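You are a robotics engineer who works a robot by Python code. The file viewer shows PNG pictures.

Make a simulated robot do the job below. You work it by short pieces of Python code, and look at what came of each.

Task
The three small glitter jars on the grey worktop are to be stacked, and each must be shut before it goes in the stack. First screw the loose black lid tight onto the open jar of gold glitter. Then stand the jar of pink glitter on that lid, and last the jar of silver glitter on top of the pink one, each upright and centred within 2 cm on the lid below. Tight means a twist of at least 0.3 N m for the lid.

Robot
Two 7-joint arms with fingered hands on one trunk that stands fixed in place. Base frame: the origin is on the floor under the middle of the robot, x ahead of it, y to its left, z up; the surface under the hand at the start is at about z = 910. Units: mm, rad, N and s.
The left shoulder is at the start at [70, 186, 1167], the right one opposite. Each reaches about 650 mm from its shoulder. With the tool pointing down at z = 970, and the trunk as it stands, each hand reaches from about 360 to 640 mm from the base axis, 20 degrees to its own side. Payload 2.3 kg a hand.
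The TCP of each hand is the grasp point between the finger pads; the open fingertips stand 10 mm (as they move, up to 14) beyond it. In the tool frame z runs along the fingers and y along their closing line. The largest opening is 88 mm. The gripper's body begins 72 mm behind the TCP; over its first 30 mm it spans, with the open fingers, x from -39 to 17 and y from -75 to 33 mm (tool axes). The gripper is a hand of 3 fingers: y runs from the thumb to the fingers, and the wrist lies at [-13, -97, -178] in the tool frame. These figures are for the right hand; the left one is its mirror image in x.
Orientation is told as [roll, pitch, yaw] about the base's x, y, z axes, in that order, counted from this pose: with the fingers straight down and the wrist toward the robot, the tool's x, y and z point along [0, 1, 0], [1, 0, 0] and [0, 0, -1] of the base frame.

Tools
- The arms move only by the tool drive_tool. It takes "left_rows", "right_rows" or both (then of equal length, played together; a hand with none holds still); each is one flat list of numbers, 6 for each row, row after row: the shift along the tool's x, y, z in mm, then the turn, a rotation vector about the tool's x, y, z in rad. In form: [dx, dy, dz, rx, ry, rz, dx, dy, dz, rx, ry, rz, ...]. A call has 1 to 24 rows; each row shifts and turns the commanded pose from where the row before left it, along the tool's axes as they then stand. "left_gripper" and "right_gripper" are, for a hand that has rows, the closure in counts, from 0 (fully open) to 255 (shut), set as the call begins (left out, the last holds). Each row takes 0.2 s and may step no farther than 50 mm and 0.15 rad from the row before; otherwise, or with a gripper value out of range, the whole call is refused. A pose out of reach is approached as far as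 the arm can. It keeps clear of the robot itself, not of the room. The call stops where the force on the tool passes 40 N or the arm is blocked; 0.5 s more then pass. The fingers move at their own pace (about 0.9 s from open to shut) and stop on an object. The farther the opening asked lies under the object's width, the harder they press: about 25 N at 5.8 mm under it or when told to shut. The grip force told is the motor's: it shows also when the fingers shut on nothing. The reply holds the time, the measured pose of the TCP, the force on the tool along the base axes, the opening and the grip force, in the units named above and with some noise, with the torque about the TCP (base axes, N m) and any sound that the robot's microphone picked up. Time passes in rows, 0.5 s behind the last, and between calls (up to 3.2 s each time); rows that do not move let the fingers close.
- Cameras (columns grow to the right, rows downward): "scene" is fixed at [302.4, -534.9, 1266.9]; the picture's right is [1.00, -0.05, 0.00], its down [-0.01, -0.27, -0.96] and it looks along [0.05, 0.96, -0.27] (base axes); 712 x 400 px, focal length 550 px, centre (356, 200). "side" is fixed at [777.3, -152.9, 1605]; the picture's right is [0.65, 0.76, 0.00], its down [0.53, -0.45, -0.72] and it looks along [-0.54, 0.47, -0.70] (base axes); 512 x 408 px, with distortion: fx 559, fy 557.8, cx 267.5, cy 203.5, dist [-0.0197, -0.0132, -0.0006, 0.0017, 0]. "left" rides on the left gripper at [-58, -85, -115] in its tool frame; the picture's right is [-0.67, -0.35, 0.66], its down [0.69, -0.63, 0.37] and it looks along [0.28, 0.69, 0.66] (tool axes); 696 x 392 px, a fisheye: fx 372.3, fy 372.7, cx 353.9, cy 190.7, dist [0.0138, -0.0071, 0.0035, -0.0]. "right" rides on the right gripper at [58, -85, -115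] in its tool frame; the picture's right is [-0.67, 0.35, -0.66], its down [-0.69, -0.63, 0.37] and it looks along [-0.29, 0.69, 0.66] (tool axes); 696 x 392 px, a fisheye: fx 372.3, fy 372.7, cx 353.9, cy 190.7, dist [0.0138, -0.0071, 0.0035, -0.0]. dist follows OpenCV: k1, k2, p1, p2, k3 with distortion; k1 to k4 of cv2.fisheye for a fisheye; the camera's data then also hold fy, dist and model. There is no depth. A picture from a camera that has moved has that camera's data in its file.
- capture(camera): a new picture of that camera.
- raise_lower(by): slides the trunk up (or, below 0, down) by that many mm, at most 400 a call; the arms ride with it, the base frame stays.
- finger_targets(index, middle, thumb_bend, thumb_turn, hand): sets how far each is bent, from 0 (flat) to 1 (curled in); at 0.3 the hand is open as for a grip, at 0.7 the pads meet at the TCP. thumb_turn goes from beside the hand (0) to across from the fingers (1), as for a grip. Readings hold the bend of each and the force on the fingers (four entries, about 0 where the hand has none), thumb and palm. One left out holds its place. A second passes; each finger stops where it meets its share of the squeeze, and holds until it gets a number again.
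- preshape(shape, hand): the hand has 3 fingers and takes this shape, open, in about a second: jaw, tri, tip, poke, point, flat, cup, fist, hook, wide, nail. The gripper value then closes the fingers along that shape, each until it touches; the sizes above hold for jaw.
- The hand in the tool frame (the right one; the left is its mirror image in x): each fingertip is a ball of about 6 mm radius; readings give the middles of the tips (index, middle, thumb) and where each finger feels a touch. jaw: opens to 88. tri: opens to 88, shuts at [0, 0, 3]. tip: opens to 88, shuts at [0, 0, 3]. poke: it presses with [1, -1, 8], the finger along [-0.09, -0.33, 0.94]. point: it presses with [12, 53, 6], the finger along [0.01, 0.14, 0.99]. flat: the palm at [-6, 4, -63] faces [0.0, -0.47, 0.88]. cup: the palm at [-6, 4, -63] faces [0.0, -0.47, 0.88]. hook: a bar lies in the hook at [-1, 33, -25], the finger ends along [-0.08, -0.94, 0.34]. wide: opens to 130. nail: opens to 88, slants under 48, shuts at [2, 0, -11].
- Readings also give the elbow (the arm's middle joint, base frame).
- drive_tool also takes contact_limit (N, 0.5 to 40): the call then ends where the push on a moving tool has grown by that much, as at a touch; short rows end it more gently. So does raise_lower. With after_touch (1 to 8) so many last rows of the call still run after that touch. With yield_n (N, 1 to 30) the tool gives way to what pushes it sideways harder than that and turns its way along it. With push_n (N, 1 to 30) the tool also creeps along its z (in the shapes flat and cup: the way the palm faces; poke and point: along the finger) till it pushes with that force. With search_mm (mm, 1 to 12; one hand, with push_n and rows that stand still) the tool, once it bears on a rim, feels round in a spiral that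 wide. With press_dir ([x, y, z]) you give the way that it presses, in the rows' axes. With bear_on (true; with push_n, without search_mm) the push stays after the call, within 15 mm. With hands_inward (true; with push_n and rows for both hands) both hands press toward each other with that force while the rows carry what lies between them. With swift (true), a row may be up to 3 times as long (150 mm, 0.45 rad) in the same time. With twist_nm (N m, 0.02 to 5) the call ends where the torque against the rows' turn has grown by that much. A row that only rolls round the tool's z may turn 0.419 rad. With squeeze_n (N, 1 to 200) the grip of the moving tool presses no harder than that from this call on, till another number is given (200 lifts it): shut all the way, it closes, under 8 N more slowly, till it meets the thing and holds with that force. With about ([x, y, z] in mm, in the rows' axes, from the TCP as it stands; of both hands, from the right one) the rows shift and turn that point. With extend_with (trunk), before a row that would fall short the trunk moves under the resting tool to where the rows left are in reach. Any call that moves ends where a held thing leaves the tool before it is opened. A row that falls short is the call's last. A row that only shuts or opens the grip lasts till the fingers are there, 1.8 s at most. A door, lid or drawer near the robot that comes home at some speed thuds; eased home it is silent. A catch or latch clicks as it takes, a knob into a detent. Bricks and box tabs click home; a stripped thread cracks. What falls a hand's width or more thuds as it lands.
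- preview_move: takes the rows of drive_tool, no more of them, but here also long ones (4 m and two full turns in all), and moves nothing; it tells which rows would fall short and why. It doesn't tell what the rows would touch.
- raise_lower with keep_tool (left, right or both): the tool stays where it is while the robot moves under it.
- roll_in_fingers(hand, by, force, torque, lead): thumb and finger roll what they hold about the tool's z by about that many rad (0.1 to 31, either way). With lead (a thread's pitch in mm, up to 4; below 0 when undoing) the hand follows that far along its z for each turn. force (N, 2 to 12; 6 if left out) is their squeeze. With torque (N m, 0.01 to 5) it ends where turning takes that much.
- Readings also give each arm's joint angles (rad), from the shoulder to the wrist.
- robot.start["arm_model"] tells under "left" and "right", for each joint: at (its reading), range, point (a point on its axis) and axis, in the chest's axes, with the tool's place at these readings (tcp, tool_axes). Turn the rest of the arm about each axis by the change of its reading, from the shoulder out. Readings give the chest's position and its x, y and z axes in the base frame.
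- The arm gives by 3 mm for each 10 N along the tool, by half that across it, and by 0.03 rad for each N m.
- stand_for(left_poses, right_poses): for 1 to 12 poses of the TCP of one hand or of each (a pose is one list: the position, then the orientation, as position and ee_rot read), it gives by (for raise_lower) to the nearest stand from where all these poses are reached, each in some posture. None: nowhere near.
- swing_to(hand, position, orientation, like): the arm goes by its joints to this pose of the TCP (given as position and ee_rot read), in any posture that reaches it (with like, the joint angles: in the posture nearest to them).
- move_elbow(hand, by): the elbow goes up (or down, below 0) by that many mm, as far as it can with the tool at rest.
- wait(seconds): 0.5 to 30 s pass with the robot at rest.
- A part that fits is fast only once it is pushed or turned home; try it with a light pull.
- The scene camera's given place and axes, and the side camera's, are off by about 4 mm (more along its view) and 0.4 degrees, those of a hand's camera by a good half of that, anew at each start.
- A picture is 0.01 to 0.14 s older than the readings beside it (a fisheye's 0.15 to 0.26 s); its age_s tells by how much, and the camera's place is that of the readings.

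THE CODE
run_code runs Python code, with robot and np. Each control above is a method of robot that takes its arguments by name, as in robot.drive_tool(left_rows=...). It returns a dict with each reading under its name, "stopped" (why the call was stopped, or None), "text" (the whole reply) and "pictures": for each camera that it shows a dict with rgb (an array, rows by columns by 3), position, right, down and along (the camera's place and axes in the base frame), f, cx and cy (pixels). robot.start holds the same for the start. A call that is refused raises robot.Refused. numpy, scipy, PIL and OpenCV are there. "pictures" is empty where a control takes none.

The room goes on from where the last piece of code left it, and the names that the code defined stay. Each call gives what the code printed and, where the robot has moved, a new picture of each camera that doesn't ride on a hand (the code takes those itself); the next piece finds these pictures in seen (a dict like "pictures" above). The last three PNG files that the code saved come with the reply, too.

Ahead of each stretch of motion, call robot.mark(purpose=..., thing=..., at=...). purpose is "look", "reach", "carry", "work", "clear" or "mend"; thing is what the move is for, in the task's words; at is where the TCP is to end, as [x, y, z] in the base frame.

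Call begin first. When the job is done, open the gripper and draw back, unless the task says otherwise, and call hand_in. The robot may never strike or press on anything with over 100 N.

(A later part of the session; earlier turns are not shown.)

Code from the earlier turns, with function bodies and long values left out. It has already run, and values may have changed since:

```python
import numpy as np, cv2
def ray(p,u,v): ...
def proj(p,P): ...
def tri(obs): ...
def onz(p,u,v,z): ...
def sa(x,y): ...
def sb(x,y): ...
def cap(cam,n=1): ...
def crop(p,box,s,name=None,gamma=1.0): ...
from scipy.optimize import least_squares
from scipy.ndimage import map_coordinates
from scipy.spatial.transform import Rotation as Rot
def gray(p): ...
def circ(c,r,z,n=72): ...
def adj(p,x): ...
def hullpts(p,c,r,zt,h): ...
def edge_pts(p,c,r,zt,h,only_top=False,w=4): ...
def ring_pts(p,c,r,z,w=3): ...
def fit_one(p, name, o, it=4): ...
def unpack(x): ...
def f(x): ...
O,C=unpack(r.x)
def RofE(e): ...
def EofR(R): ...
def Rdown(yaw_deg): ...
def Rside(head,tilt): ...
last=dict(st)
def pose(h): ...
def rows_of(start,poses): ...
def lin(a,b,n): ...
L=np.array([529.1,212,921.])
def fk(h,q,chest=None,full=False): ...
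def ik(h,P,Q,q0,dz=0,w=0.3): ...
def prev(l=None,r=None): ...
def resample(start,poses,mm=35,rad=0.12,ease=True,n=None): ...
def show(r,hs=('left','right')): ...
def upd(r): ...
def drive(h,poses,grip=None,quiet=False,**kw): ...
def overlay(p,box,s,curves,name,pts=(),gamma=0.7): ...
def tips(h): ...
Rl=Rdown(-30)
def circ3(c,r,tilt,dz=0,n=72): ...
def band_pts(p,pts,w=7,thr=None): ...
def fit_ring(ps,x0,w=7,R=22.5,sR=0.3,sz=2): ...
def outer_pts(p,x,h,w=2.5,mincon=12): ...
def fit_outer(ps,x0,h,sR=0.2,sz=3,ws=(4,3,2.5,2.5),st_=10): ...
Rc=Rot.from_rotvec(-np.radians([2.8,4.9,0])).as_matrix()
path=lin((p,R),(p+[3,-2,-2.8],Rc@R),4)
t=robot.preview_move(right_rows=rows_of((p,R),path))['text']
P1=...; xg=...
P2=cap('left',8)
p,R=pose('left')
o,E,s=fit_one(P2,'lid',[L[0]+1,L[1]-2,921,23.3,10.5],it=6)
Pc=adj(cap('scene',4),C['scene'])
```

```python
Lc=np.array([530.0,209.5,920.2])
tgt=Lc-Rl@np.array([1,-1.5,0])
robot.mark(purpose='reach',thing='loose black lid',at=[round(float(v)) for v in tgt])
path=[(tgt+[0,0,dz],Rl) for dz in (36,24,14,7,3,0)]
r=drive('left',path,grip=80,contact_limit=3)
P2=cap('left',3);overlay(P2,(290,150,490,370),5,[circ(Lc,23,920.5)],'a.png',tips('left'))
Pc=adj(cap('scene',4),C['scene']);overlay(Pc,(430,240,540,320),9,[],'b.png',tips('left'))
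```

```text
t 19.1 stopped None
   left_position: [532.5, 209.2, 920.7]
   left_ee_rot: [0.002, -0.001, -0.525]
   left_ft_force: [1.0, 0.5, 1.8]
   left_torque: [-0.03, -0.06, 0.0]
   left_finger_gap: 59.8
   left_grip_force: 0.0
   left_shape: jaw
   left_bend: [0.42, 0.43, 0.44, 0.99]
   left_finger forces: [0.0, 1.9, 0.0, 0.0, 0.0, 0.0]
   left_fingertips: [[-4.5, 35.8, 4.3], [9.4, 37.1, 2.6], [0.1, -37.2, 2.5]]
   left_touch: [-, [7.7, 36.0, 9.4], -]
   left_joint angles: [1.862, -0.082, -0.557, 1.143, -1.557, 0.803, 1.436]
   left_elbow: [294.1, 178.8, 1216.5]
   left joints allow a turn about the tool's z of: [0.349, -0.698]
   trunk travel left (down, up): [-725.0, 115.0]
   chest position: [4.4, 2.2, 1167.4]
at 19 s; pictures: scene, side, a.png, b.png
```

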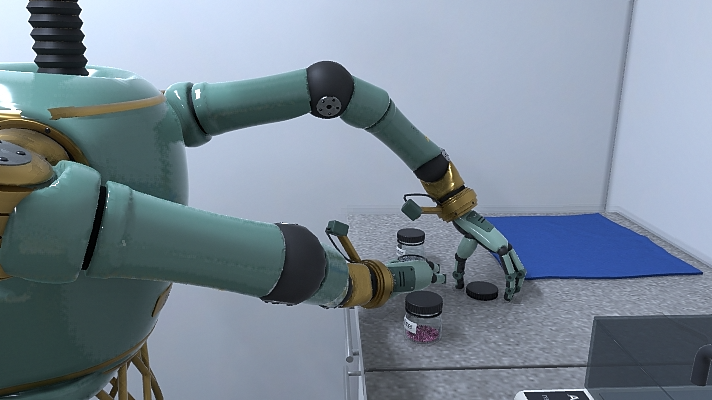

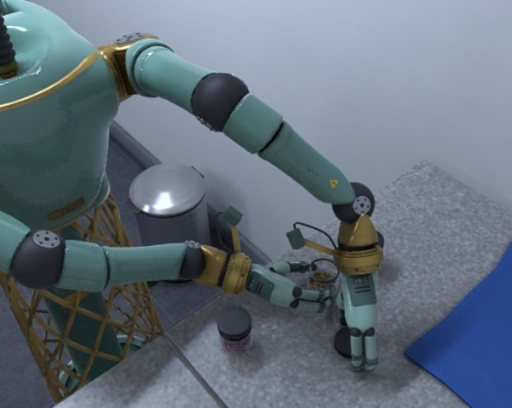

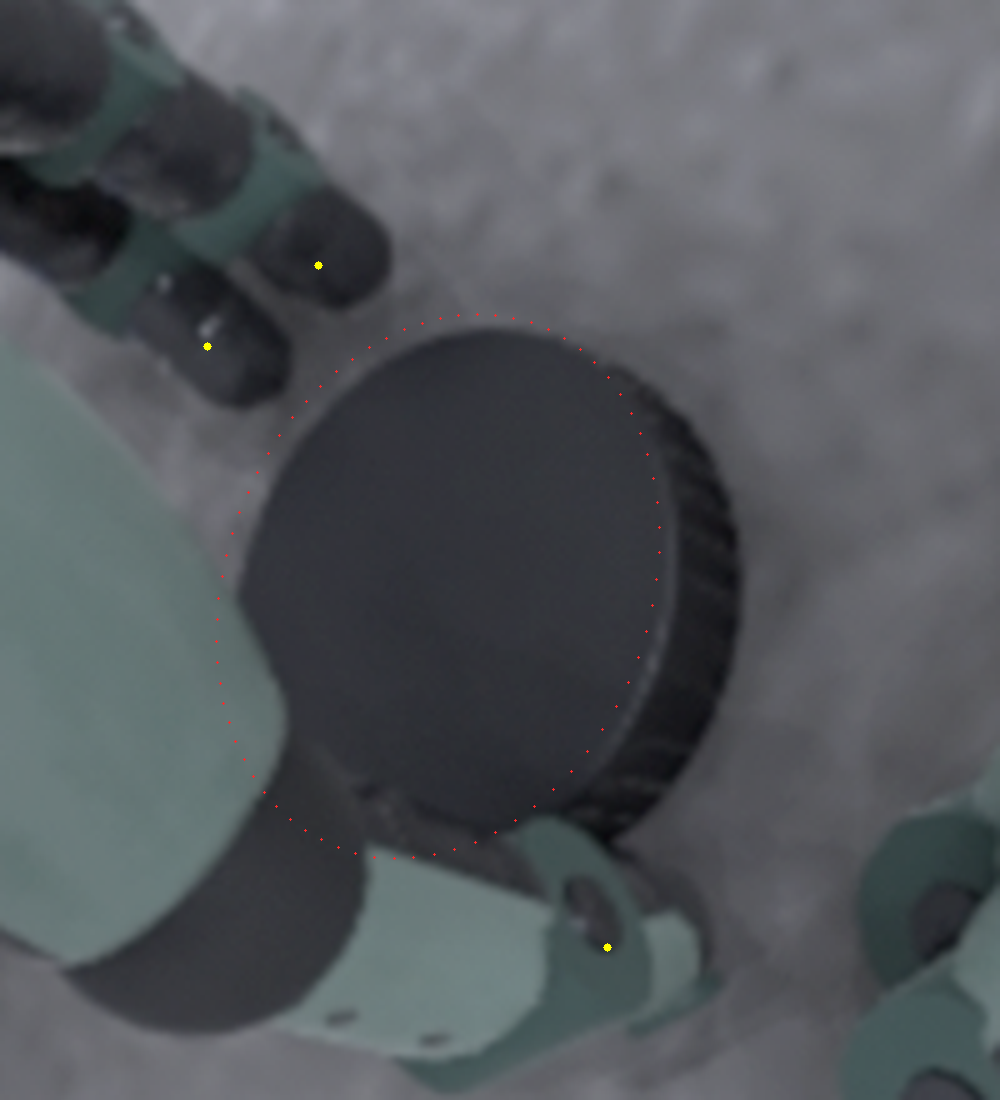

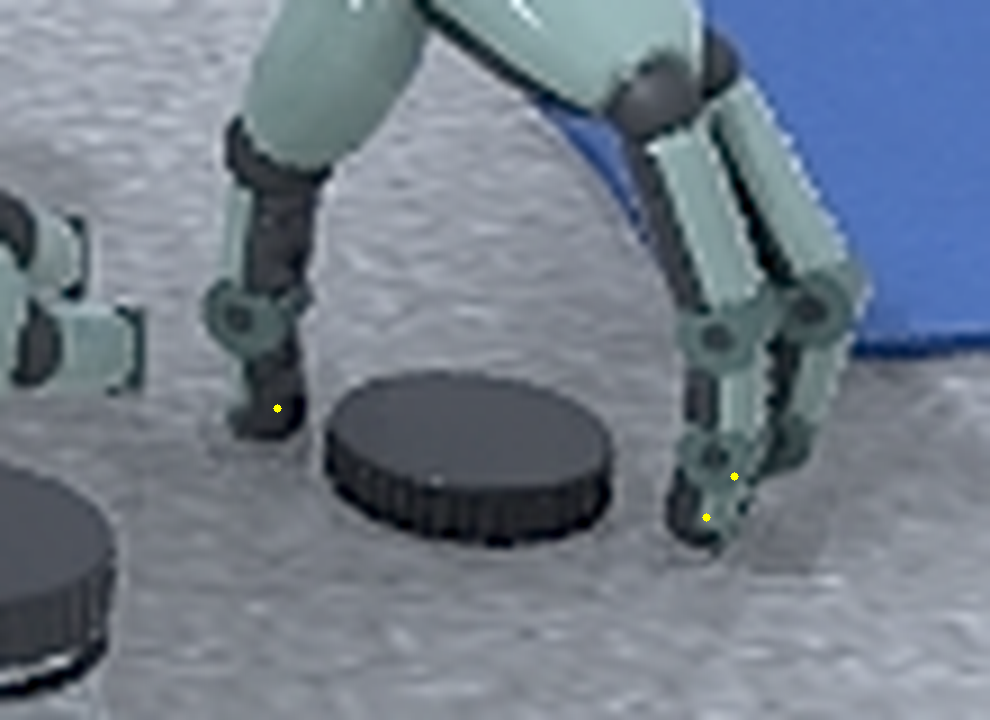

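```python
r=upd(robot.drive_tool(left_rows=[0,0,-0.4,0,0,0]+[0]*6*5,left_gripper=255,squeeze_n=12));show(r,('left',))
P2=cap('left',3);overlay(P2,(290,150,490,370),5,[],'a.png',tips('left'))
Pc=adj(cap('scene',4),C['scene']);overlay(Pc,(430,240,540,320),9,[],'b.png',tips('left'))
```

```text
t 21.1 stopped None
   left_position: [532.7, 209.2, 920.6]
   left_ee_rot: [0.0, 0.001, -0.525]
   left_ft_force: [-0.4, -0.5, 0.9]
   left_mean force: [0.06, 0.05, 1.23]
   left_torque: [0.01, 0.03, 0.03]
   left_finger_gap: 40.1
   left_grip_force: 11.8
   left_shape: jaw
   left_bend: [0.51, 0.51, 0.52, 1.0]
   left_finger forces: [8.0, 4.6, 0.0, 0.0, 12.2, 0.1]
   left_fingertips: [[-5.8, 26.9, 3.3], [10.2, 28.1, 2.5], [0.0, -25.6, 2.5]]
   left_touch: [[-4.5, 24.0, 3.7], [7.8, 24.3, 2.6], [-0.3, -21.6, 2.1]]
   left_joint angles: [1.861, -0.082, -0.559, 1.14, -1.56, 0.805, 1.443]
   left_elbow: [294.1, 178.8, 1216.5]
   left joints allow a turn about the tool's z of: [0.349, -0.698]
   trunk travel left (down, up): [-725.0, 115.0]
   chest position: [4.5, 2.1, 1167.3]
at 21 s; pictures: scene, side, a.png, b.png
```

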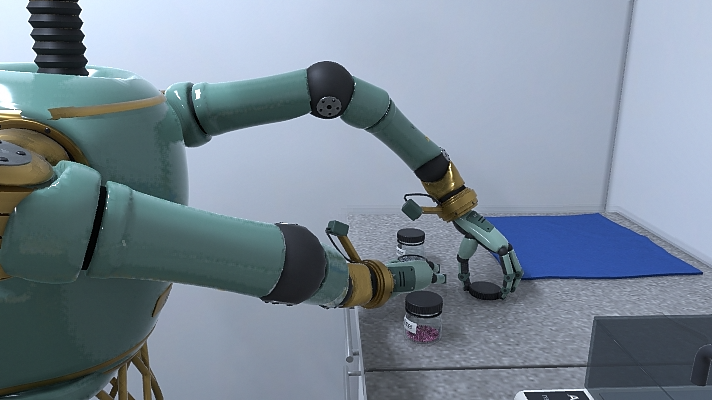

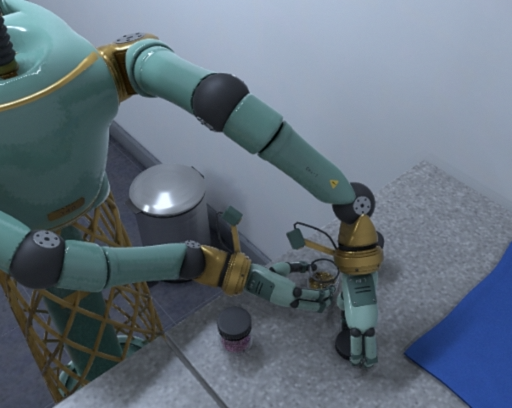

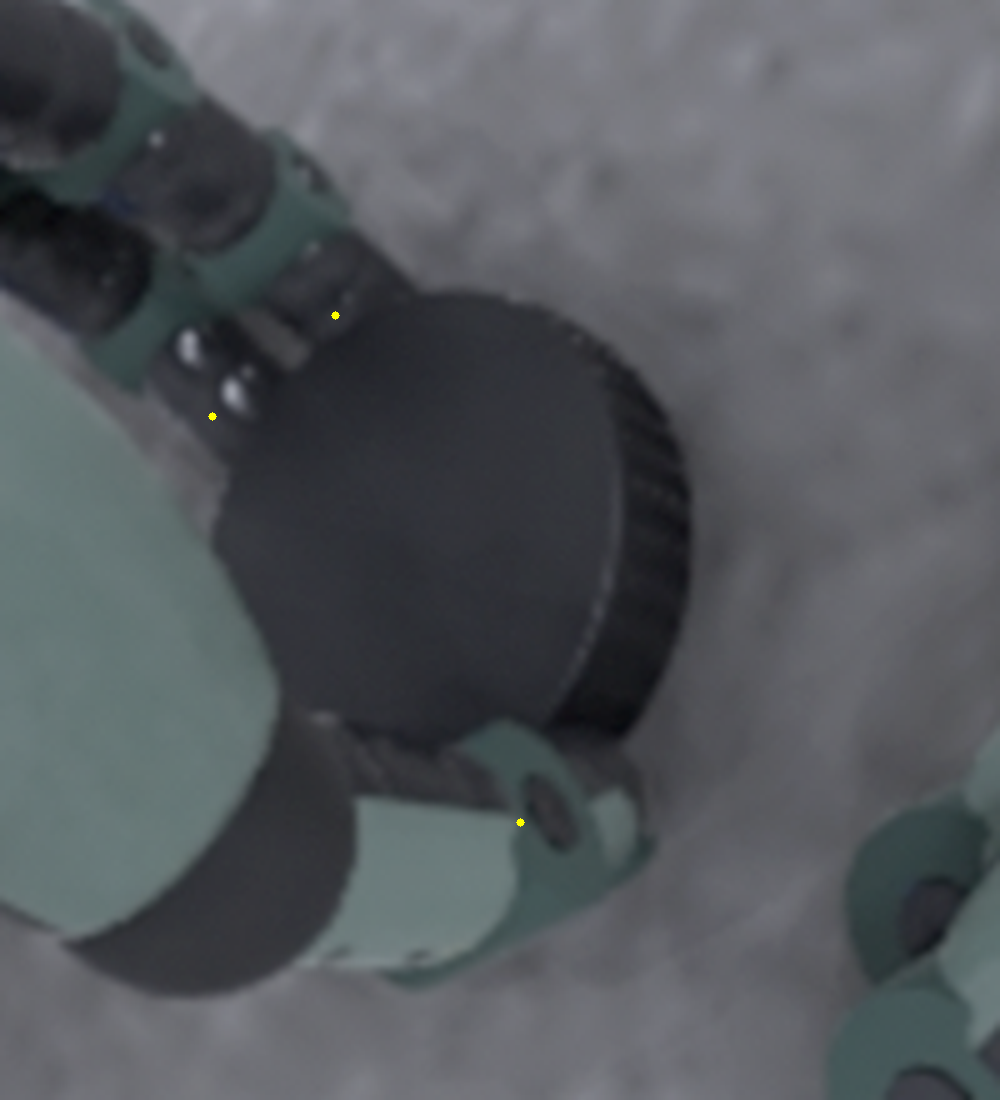

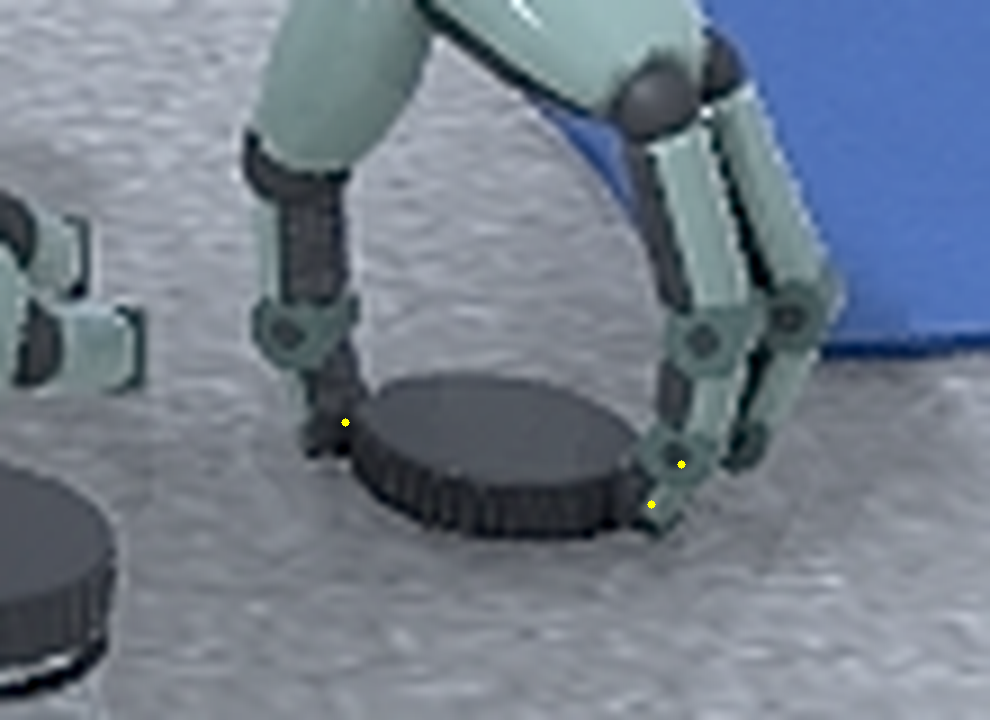

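```python
p,R=pose('left');J=np.array([430.3,251.3]);Y0=15
offL=np.array([0.5,1.5,0])
hov=np.r_[J,982.]-Rdown(Y0)@offL
def bezier(pts,n=16):
    out=[]
    for t in np.linspace(0,1,n+1)[1:]:
        q=[np.array(x,float) for x in pts]
        while len(q)>1:q=[(1-t)*a+t*b for a,b in zip(q,q[1:])]
        out.append(q[0])
    return out
def arc(a,b,c1,c2,n=16):
    ps=bezier([a[0],c1,c2,b[0]],n);rv=Rot.from_matrix(a[1].T@b[1]).as_rotvec()
    ss=[(lambda t:t*t*(3-2*t))(k/n) for k in range(1,n+1)]
    return [(q,a[1]@Rot.from_rotvec(rv*s).as_matrix()) for q,s in zip(ps,ss)]
path=resample((p,R),arc((p,R),(hov,Rdown(Y0)),p+[0,0,85],hov+[25,-8,22]),18,0.12);print(len(path),[x[0].round().tolist() for x in path])
t=robot.preview_move(left_rows=rows_of((p,R),path+[(hov-[0,0,17],Rdown(y)) for y in np.linspace(Y0,-110,7)]))['text'];print(t)
if 'every row' in t:
    robot.mark(purpose='carry',thing='loose black lid',at=[round(float(v)) for v in hov-[0,0,15]])
    r=drive('left',path);print(r['right_ft_force'],r['right_position'])
    P1=cap('right',6);P2=cap('left',6)
    crop(P1,(190,100,430,330),5,'a.png',0.7);crop(P2,(290,150,520,370),5,'b.png',0.7)
    Pc=adj(cap('scene',4),C['scene']);overlay(Pc,(370,200,480,300),9,[],'c.png',tips('left'))
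```

```text
11 [[532.0, 209.0, 929.0], [530.0, 210.0, 946.0], [524.0, 213.0, 962.0], [515.0, 217.0, 976.0], [502.0, 222.0, 986.0], [489.0, 227.0, 992.0], [475.0, 233.0, 994.0], [460.0, 239.0, 994.0], [445.0, 245.0, 991.0], [434.0, 249.0, 985.0], [429.0, 250.0, 982.0]]
every row is in reach
left fingertips at the last pose, as now bent (base frame): [[414.0, 226.0, 961.0], [428.0, 220.0, 961.0], [436.0, 273.0, 962.0]]
t 24.3 stopped None
   left_position: [427.1, 250.0, 979.9]
   left_ee_rot: [-0.002, -0.003, 0.26]
   left_ft_force: [0.7, -0.8, 0.5]
   left_torque: [0.01, 0.04, 0.0]
   left_finger_gap: 39.5
   left_grip_force: 12.5
   left_shape: jaw
   left_bend: [0.51, 0.51, 0.52, 1.0]
   left_finger forces: [7.4, 4.9, 0.0, 0.0, 11.9, 0.1]
   left_fingertips: [[-5.8, 26.9, 3.3], [10.2, 28.1, 2.5], [0.0, -25.6, 2.5]]
   left_touch: [[-3.5, 23.8, 3.0], [8.1, 24.0, 3.5], [-0.2, -21.5, 2.5]]
   left_joint angles: [2.428, -0.251, -0.417, 2.089, -0.897, 0.396, 1.206]
   left_elbow: [231.3, 135.8, 1324.7]
   left joints allow a turn about the tool's z of: [2.443, -0.175]
   trunk travel left (down, up): [-725.0, 115.0]
   chest position: [3.9, 2.1, 1167.4]
[-1.7, 0.6, 7.1] [433.5, 245.4, 932.2]
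at 24 s; pictures: scene, side, a.png, b.png, c.png
```

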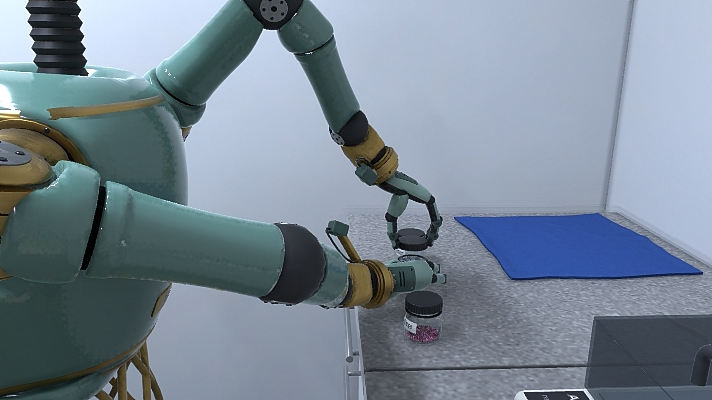

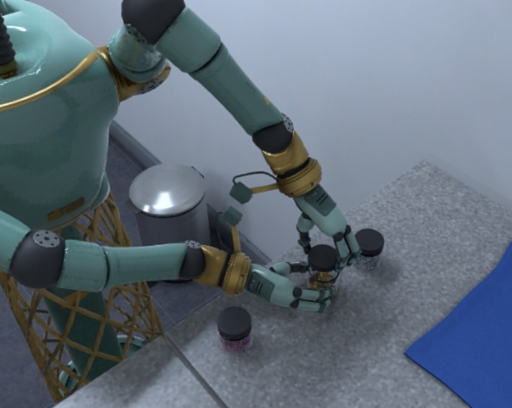

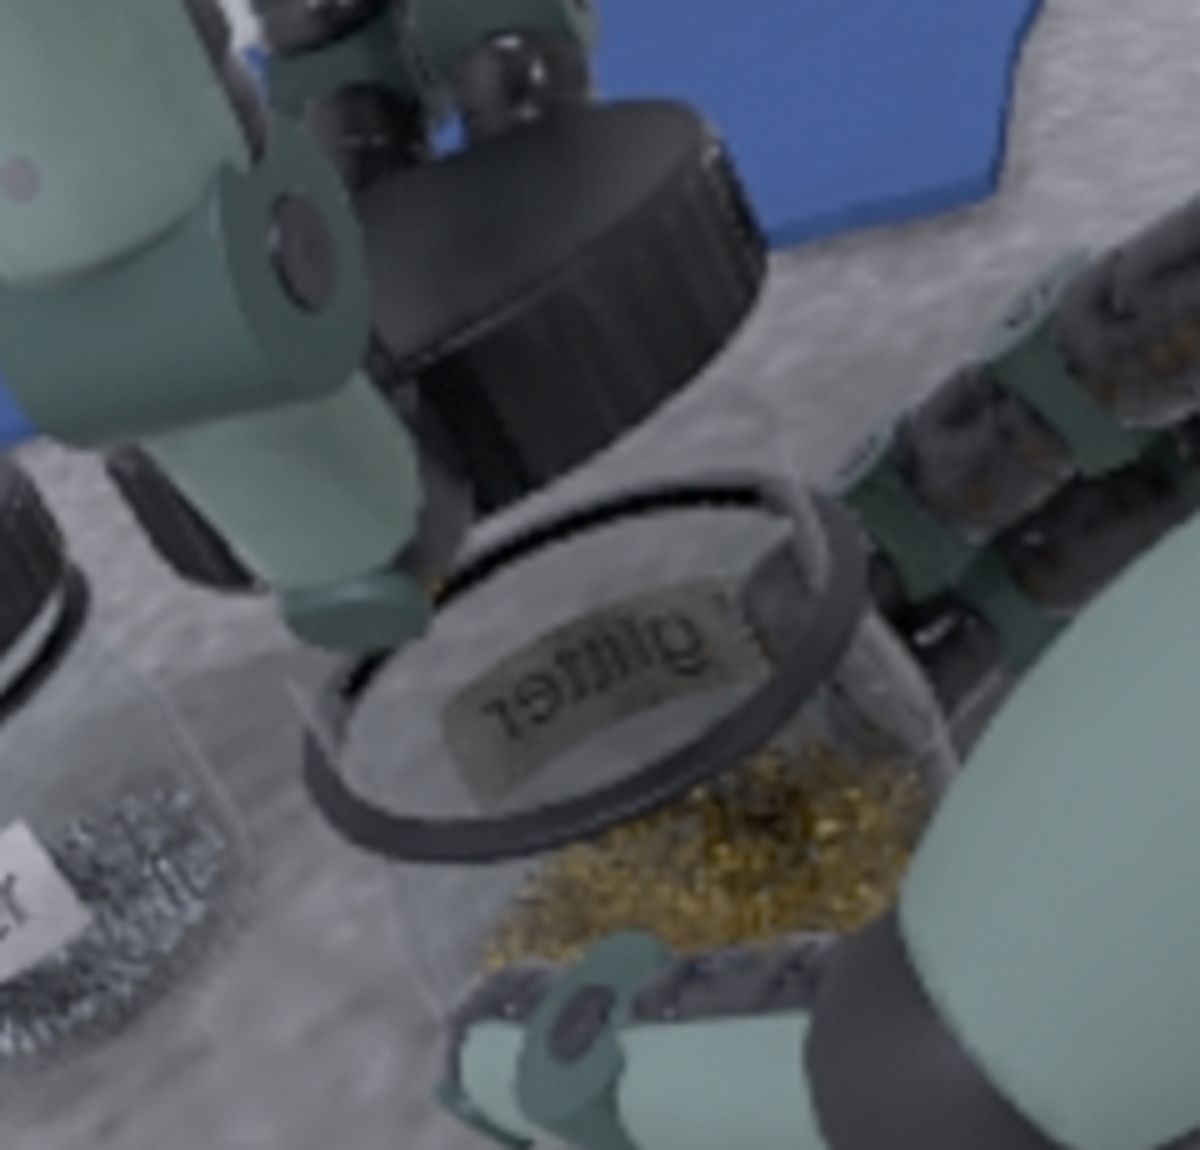

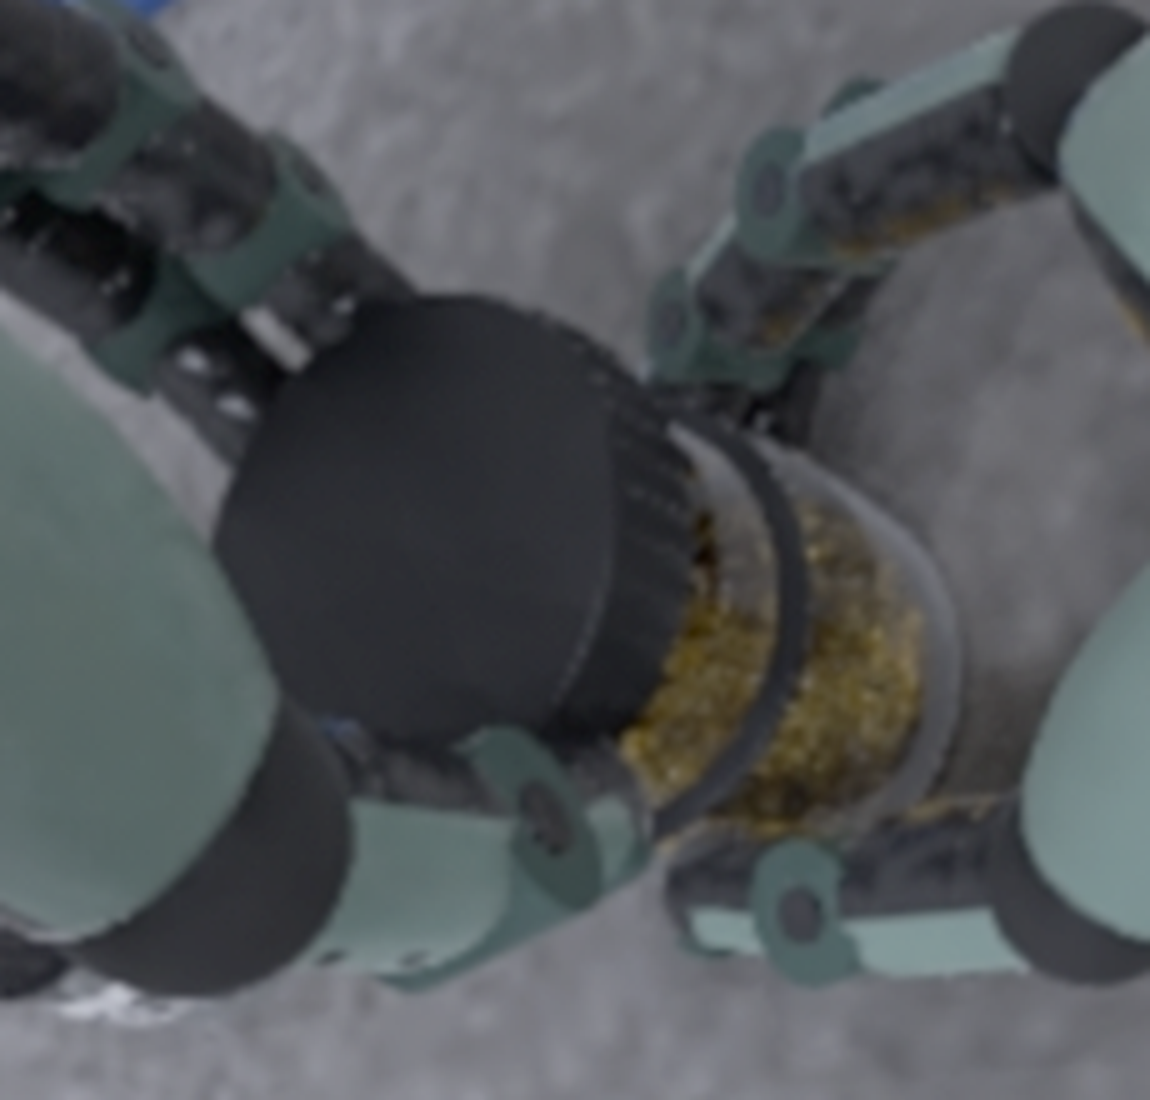

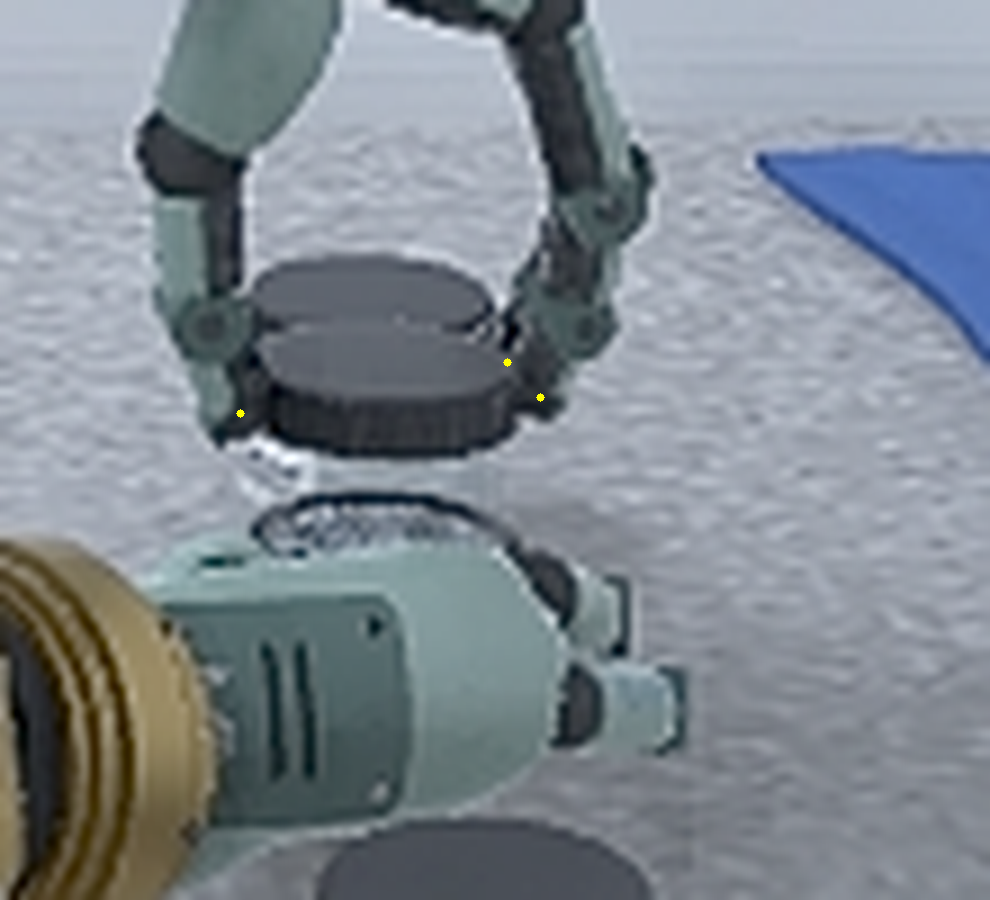

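```python
def cr(o,s,pts): return np.array([[o[0]+(x+.5)/s-.5,o[1]+(y+.5)/s-.5] for x,y in pts])
def cdist(p,curve,Q):
    uv=proj(p,curve);a=uv;b=np.roll(uv,-1,0);d=b-a;out=[]
    for q in Q:
        t=np.clip(((q-a)*d).sum(1)/(d*d).sum(1),0,1);e=q-(a+t[:,None]*d);k=np.argmin((e*e).sum(1))
        out.append(np.sign(d[k,0]*e[k,1]-d[k,1]*e[k,0])*np.linalg.norm(e[k]))
    return np.array(out)
def refine(p,curve,Q,w=1.6):
    g=gray(p);uv=proj(p,curve);out=[]
    for q in Q:
        k=np.argmin(((uv-q)**2).sum(1));t=uv[(k+1)%len(uv)]-uv[k-1];n=np.array([t[1],-t[0]]);n/=np.linalg.norm(n);t=t/np.linalg.norm(t)
        s=np.arange(-w-1,w+1.01,.1);v=np.mean([map_coordinates(g,[(q+s[:,None]*n+a*t)[:,1],(q+s[:,None]*n+a*t)[:,0]],order=3) for a in(-1,0,1)],0)
        gr=abs(np.gradient(v));gr[:10]=0;gr[-10:]=0
        out.append(q+s[np.argmax(gr)]*n)
    return np.array(out)
oR=(190,100);oL=(290,150)
lid_obs=[(P1,'b',cr(oR,5,[(765,275),(745,320),(700,372),(650,418),(580,468),(510,507),(240,590),(200,582),(178,563)]),1),
 (P1,'t',cr(oR,5,[(610,101),(650,100),(685,106),(450,152)]),1),
 (P1,'t',cr(oR,5,[(703,145),(660,198),(600,248),(520,303),(440,352)]),0),
 (P2,'t',cr(oL,5,[(440,294),(480,296),(520,308),(300,372),(232,485),(218,530)]),1),
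 (P2,'t',cr(oL,5,[(612,450),(616,520),(606,590),(585,655),(560,700)]),0),
 (P2,'b',cr(oL,5,[(690,470),(694,590),(675,660),(645,712)]),1)]
ring_obs=[(P1,'b',cr(oR,5,[(306,770),(330,820),(380,852),(450,863),(520,854),(600,831),(680,792),(760,738),(820,680),(858,620)]),1),
 (P1,'t',cr(oR,5,[(520,527),(600,492),(680,474),(750,473),(830,497)]),1),
 (P2,'b',cr(oL,5,[(760,458),(790,510),(806,570),(805,640),(785,710),(750,775),(700,822)]),1)]
def fit_cyl(obs,x0,R,h,sR=.15,sh=.3,extra=None):
    x=np.r_[x0,R,h].astype(float)
    cv=lambda x,k:circ3(x[:3],x[5],x[3:5],0 if k=='t' else -x[6],120)
    O=obs
    for it in range(2):
        def f(x):return np.concatenate([cdist(p,cv(x,k),Q) for p,k,Q,_ in O]+[[(x[5]-R)/sR,(x[6]-h)/sh]]+([extra(x)] if extra else []))
        r=least_squares(f,x,loss='soft_l1',f_scale=.5,x_scale='jac');x=r.x
        O=[(p,k,refine(p,cv(x,k),Q) if a else Q,a) for p,k,Q,a in obs]
    return x,round(float(np.sqrt(np.mean(r.fun**2))),2)
def pr_(n,x,s):print(n,x[:3].round(1),'tilt',np.degrees(x[3:5]).round(1),'R,h',x[5:].round(1),s)
for nm,sel in (('right',lambda o:o[0] is P1),('left',lambda o:o[0] is P2),('both',lambda o:True)):
    xl,s=fit_cyl([o for o in lid_obs if sel(o)],[428.5,251,980,0,0],23.2,10);pr_(nm+' lid',xl,s)
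    xr,s=fit_cyl([o for o in ring_obs if sel(o)],[430.5,251,952,0,0],23.3,2.3,extra=(lambda x:x[3:5]/0.01) if nm=='left' else None);pr_(nm+' ring',xr,s)
cur=[circ3(xl[:3],xl[5],xl[3:5]),circ3(xl[:3],xl[5],xl[3:5],-xl[6]),circ3(xr[:3],xr[5],xr[3:5]),circ3(xr[:3],xr[5],xr[3:5],-xr[6])]
overlay(P1,(190,100,430,330),5,cur,'a.png');overlay(P2,(290,150,520,370),5,cur,'b.png')
Ps=adj(cap('side',6),C['side']);overlay(Ps,(290,225,360,305),12,cur,'c.png')
```

```text
right lid [427.5 247.9 986.2] tilt [-2.6  0.1] R,h [23.2 10.2] 0.31
right ring [429.2 249.1 953.3] tilt [-1.1  3.1] R,h [23.3  2.3] 0.72
left lid [427.  251.3 980.5] tilt [-2.9  1.7] R,h [23.2 10.1] 0.81
left ring [430.5 254.3 944.5] tilt [-0. -0.] R,h [23.3  2.3] 0.41
both lid [424.4 246.  987. ] tilt [-3.2  0. ] R,h [22.  10.1] 2.06
both ring [427.7 248.5 954.2] tilt [-1.4  3.3] R,h [23.2  2.3] 1.66
at 24 s; pictures: a.png, b.png, c.png
```

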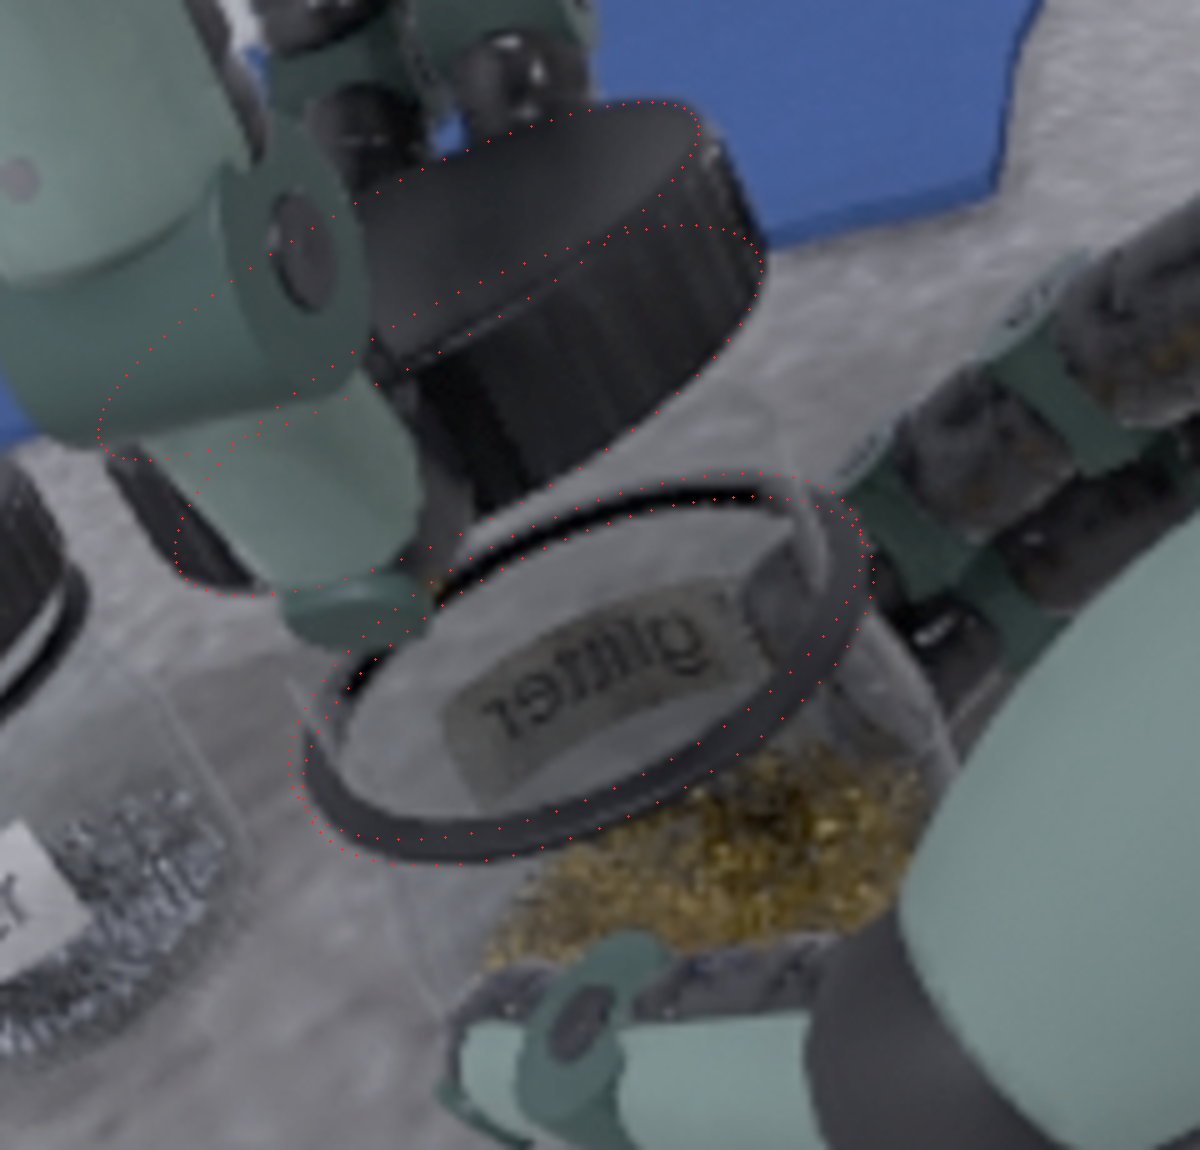

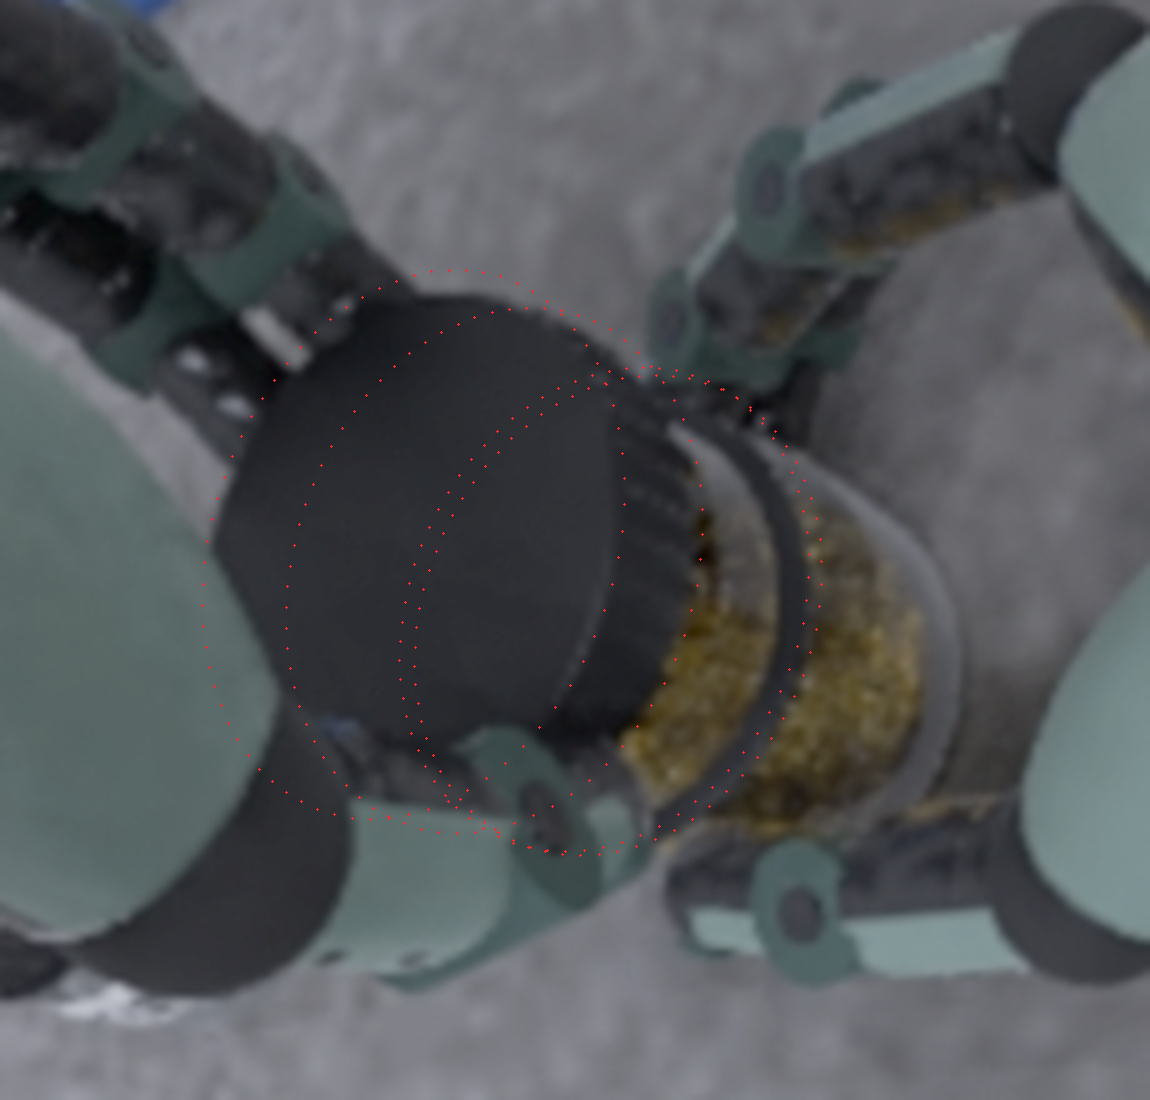

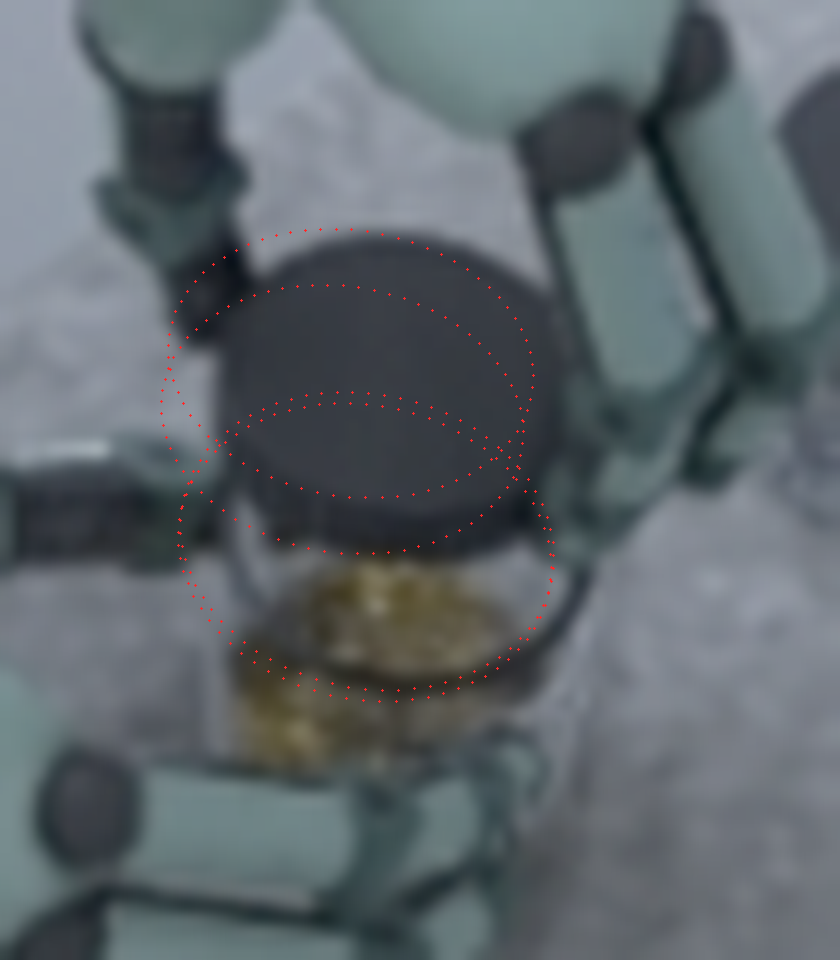

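```python
oS=(290,225);oC=(370,200)
lid_obs2=lid_obs+[(Ps,'t',cr(oS,12,[(270,275),(320,243),(390,233),(460,248),(520,283),(220,370)]),1),(Ps,'b',cr(oS,12,[(290,540),(350,556),(420,560),(480,545)]),1),
  (Pc,'b',cr(oC,9,[(300,447),(350,456),(420,457),(480,446)]),1),(Pc,'t',cr(oC,9,[(300,388),(380,398),(460,392)]),0)]
ring_obs2=ring_obs+[(Ps,'m',cr(oS,12,[(232,545),(255,605),(330,660),(400,682),(470,675),(530,645),(570,605)]),0),
  (Pc,'m',cr(oC,9,[(262,522),(300,506),(380,499),(450,510),(495,532),(259,535)]),0)]
camsJ=[P1,P2,Ps,Pc]
def joint(lid_o,ring_o,zl,zr,camsJ):
    x=np.r_[428,251,zl,0,0,23.2,10, 430,252,zr,0,0,23,2.3,np.zeros(3*len(camsJ))]
    def cv(y,k):
        if k=='m':return circ3(y[:3],y[5]-1.0,y[3:5],-y[6]/2,120)
        return circ3(y[:3],y[5],y[3:5],0 if k=='t' else -y[6],120)
    ci=lambda p:[i for i,q in enumerate(camsJ) if q is p][0]
    LO,RO=lid_o,ring_o
    for it in range(2):
        def f(x):
            res=[]
            for O,y in((LO,x[:7]),(RO,x[7:14])):
                for p,k,Q,_ in O:
                    i=ci(p);res.append(cdist(p,cv(y,k)+x[14+3*i:17+3*i],Q)/(0.5 if i<2 else 0.25))
            return np.concatenate(res+[x[14:]/2.0,[(x[2]-zl)/1,(x[9]-zr)/1,(x[5]-23.2)/.5,(x[12]-23)/.5,(x[6]-10)/.4,(x[13]-2.3)/.5]])
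        r=least_squares(f,x,loss='soft_l1',x_scale='jac');x=r.x
        LO=[(p,k,refine(p,cv(x[:7],k)+x[14+3*ci(p):17+3*ci(p)],Q) if a else Q,a) for p,k,Q,a in lid_o]
        RO=[(p,k,refine(p,cv(x[7:14],k)+x[14+3*ci(p):17+3*ci(p)],Q) if a else Q,a) for p,k,Q,a in ring_o]
    return x,np.sqrt(np.mean(r.fun**2))
x,s=joint(lid_obs2,ring_obs2,981,951,camsJ);pr_('lid',x[:7],s);pr_('ring',x[7:14],s);print(x[14:].reshape(-1,3).round(1));print('ring-lid',(x[7:10]-x[:3]).round(1))
def cyl(y,o=0):return [circ3(y[:3],y[5],y[3:5])+o,circ3(y[:3],y[5],y[3:5],-y[6])+o]
overlay(P1,(190,100,430,330),5,cyl(x[:7],x[14:17])+cyl(x[7:14],x[14:17]),'a.png');overlay(P2,(290,150,520,370),5,cyl(x[:7],x[17:20])+cyl(x[7:14],x[17:20]),'b.png')
overlay(Ps,(290,225,360,305),12,cyl(x[:7],x[20:23])+cyl(x[7:14],x[20:23]),'c.png')
```

```text
lid [426.8 250.4 982.8] tilt [-2.7  0.2] R,h [22.7 10.2] 1.3690855153826427
ring [428.2 251.5 950.5] tilt [-1.3  2.4] R,h [22.6  2.2] 1.3690855153826427
[[-1.2 -3.9  4.1]
 [-0.1  0.1 -1.5]
 [ 0.5  2.6  0.1]
 [ 0.7  0.1  1.1]]
ring-lid [  1.4   1.1 -32.3]
at 24 s; pictures: a.png, b.png, c.png
```

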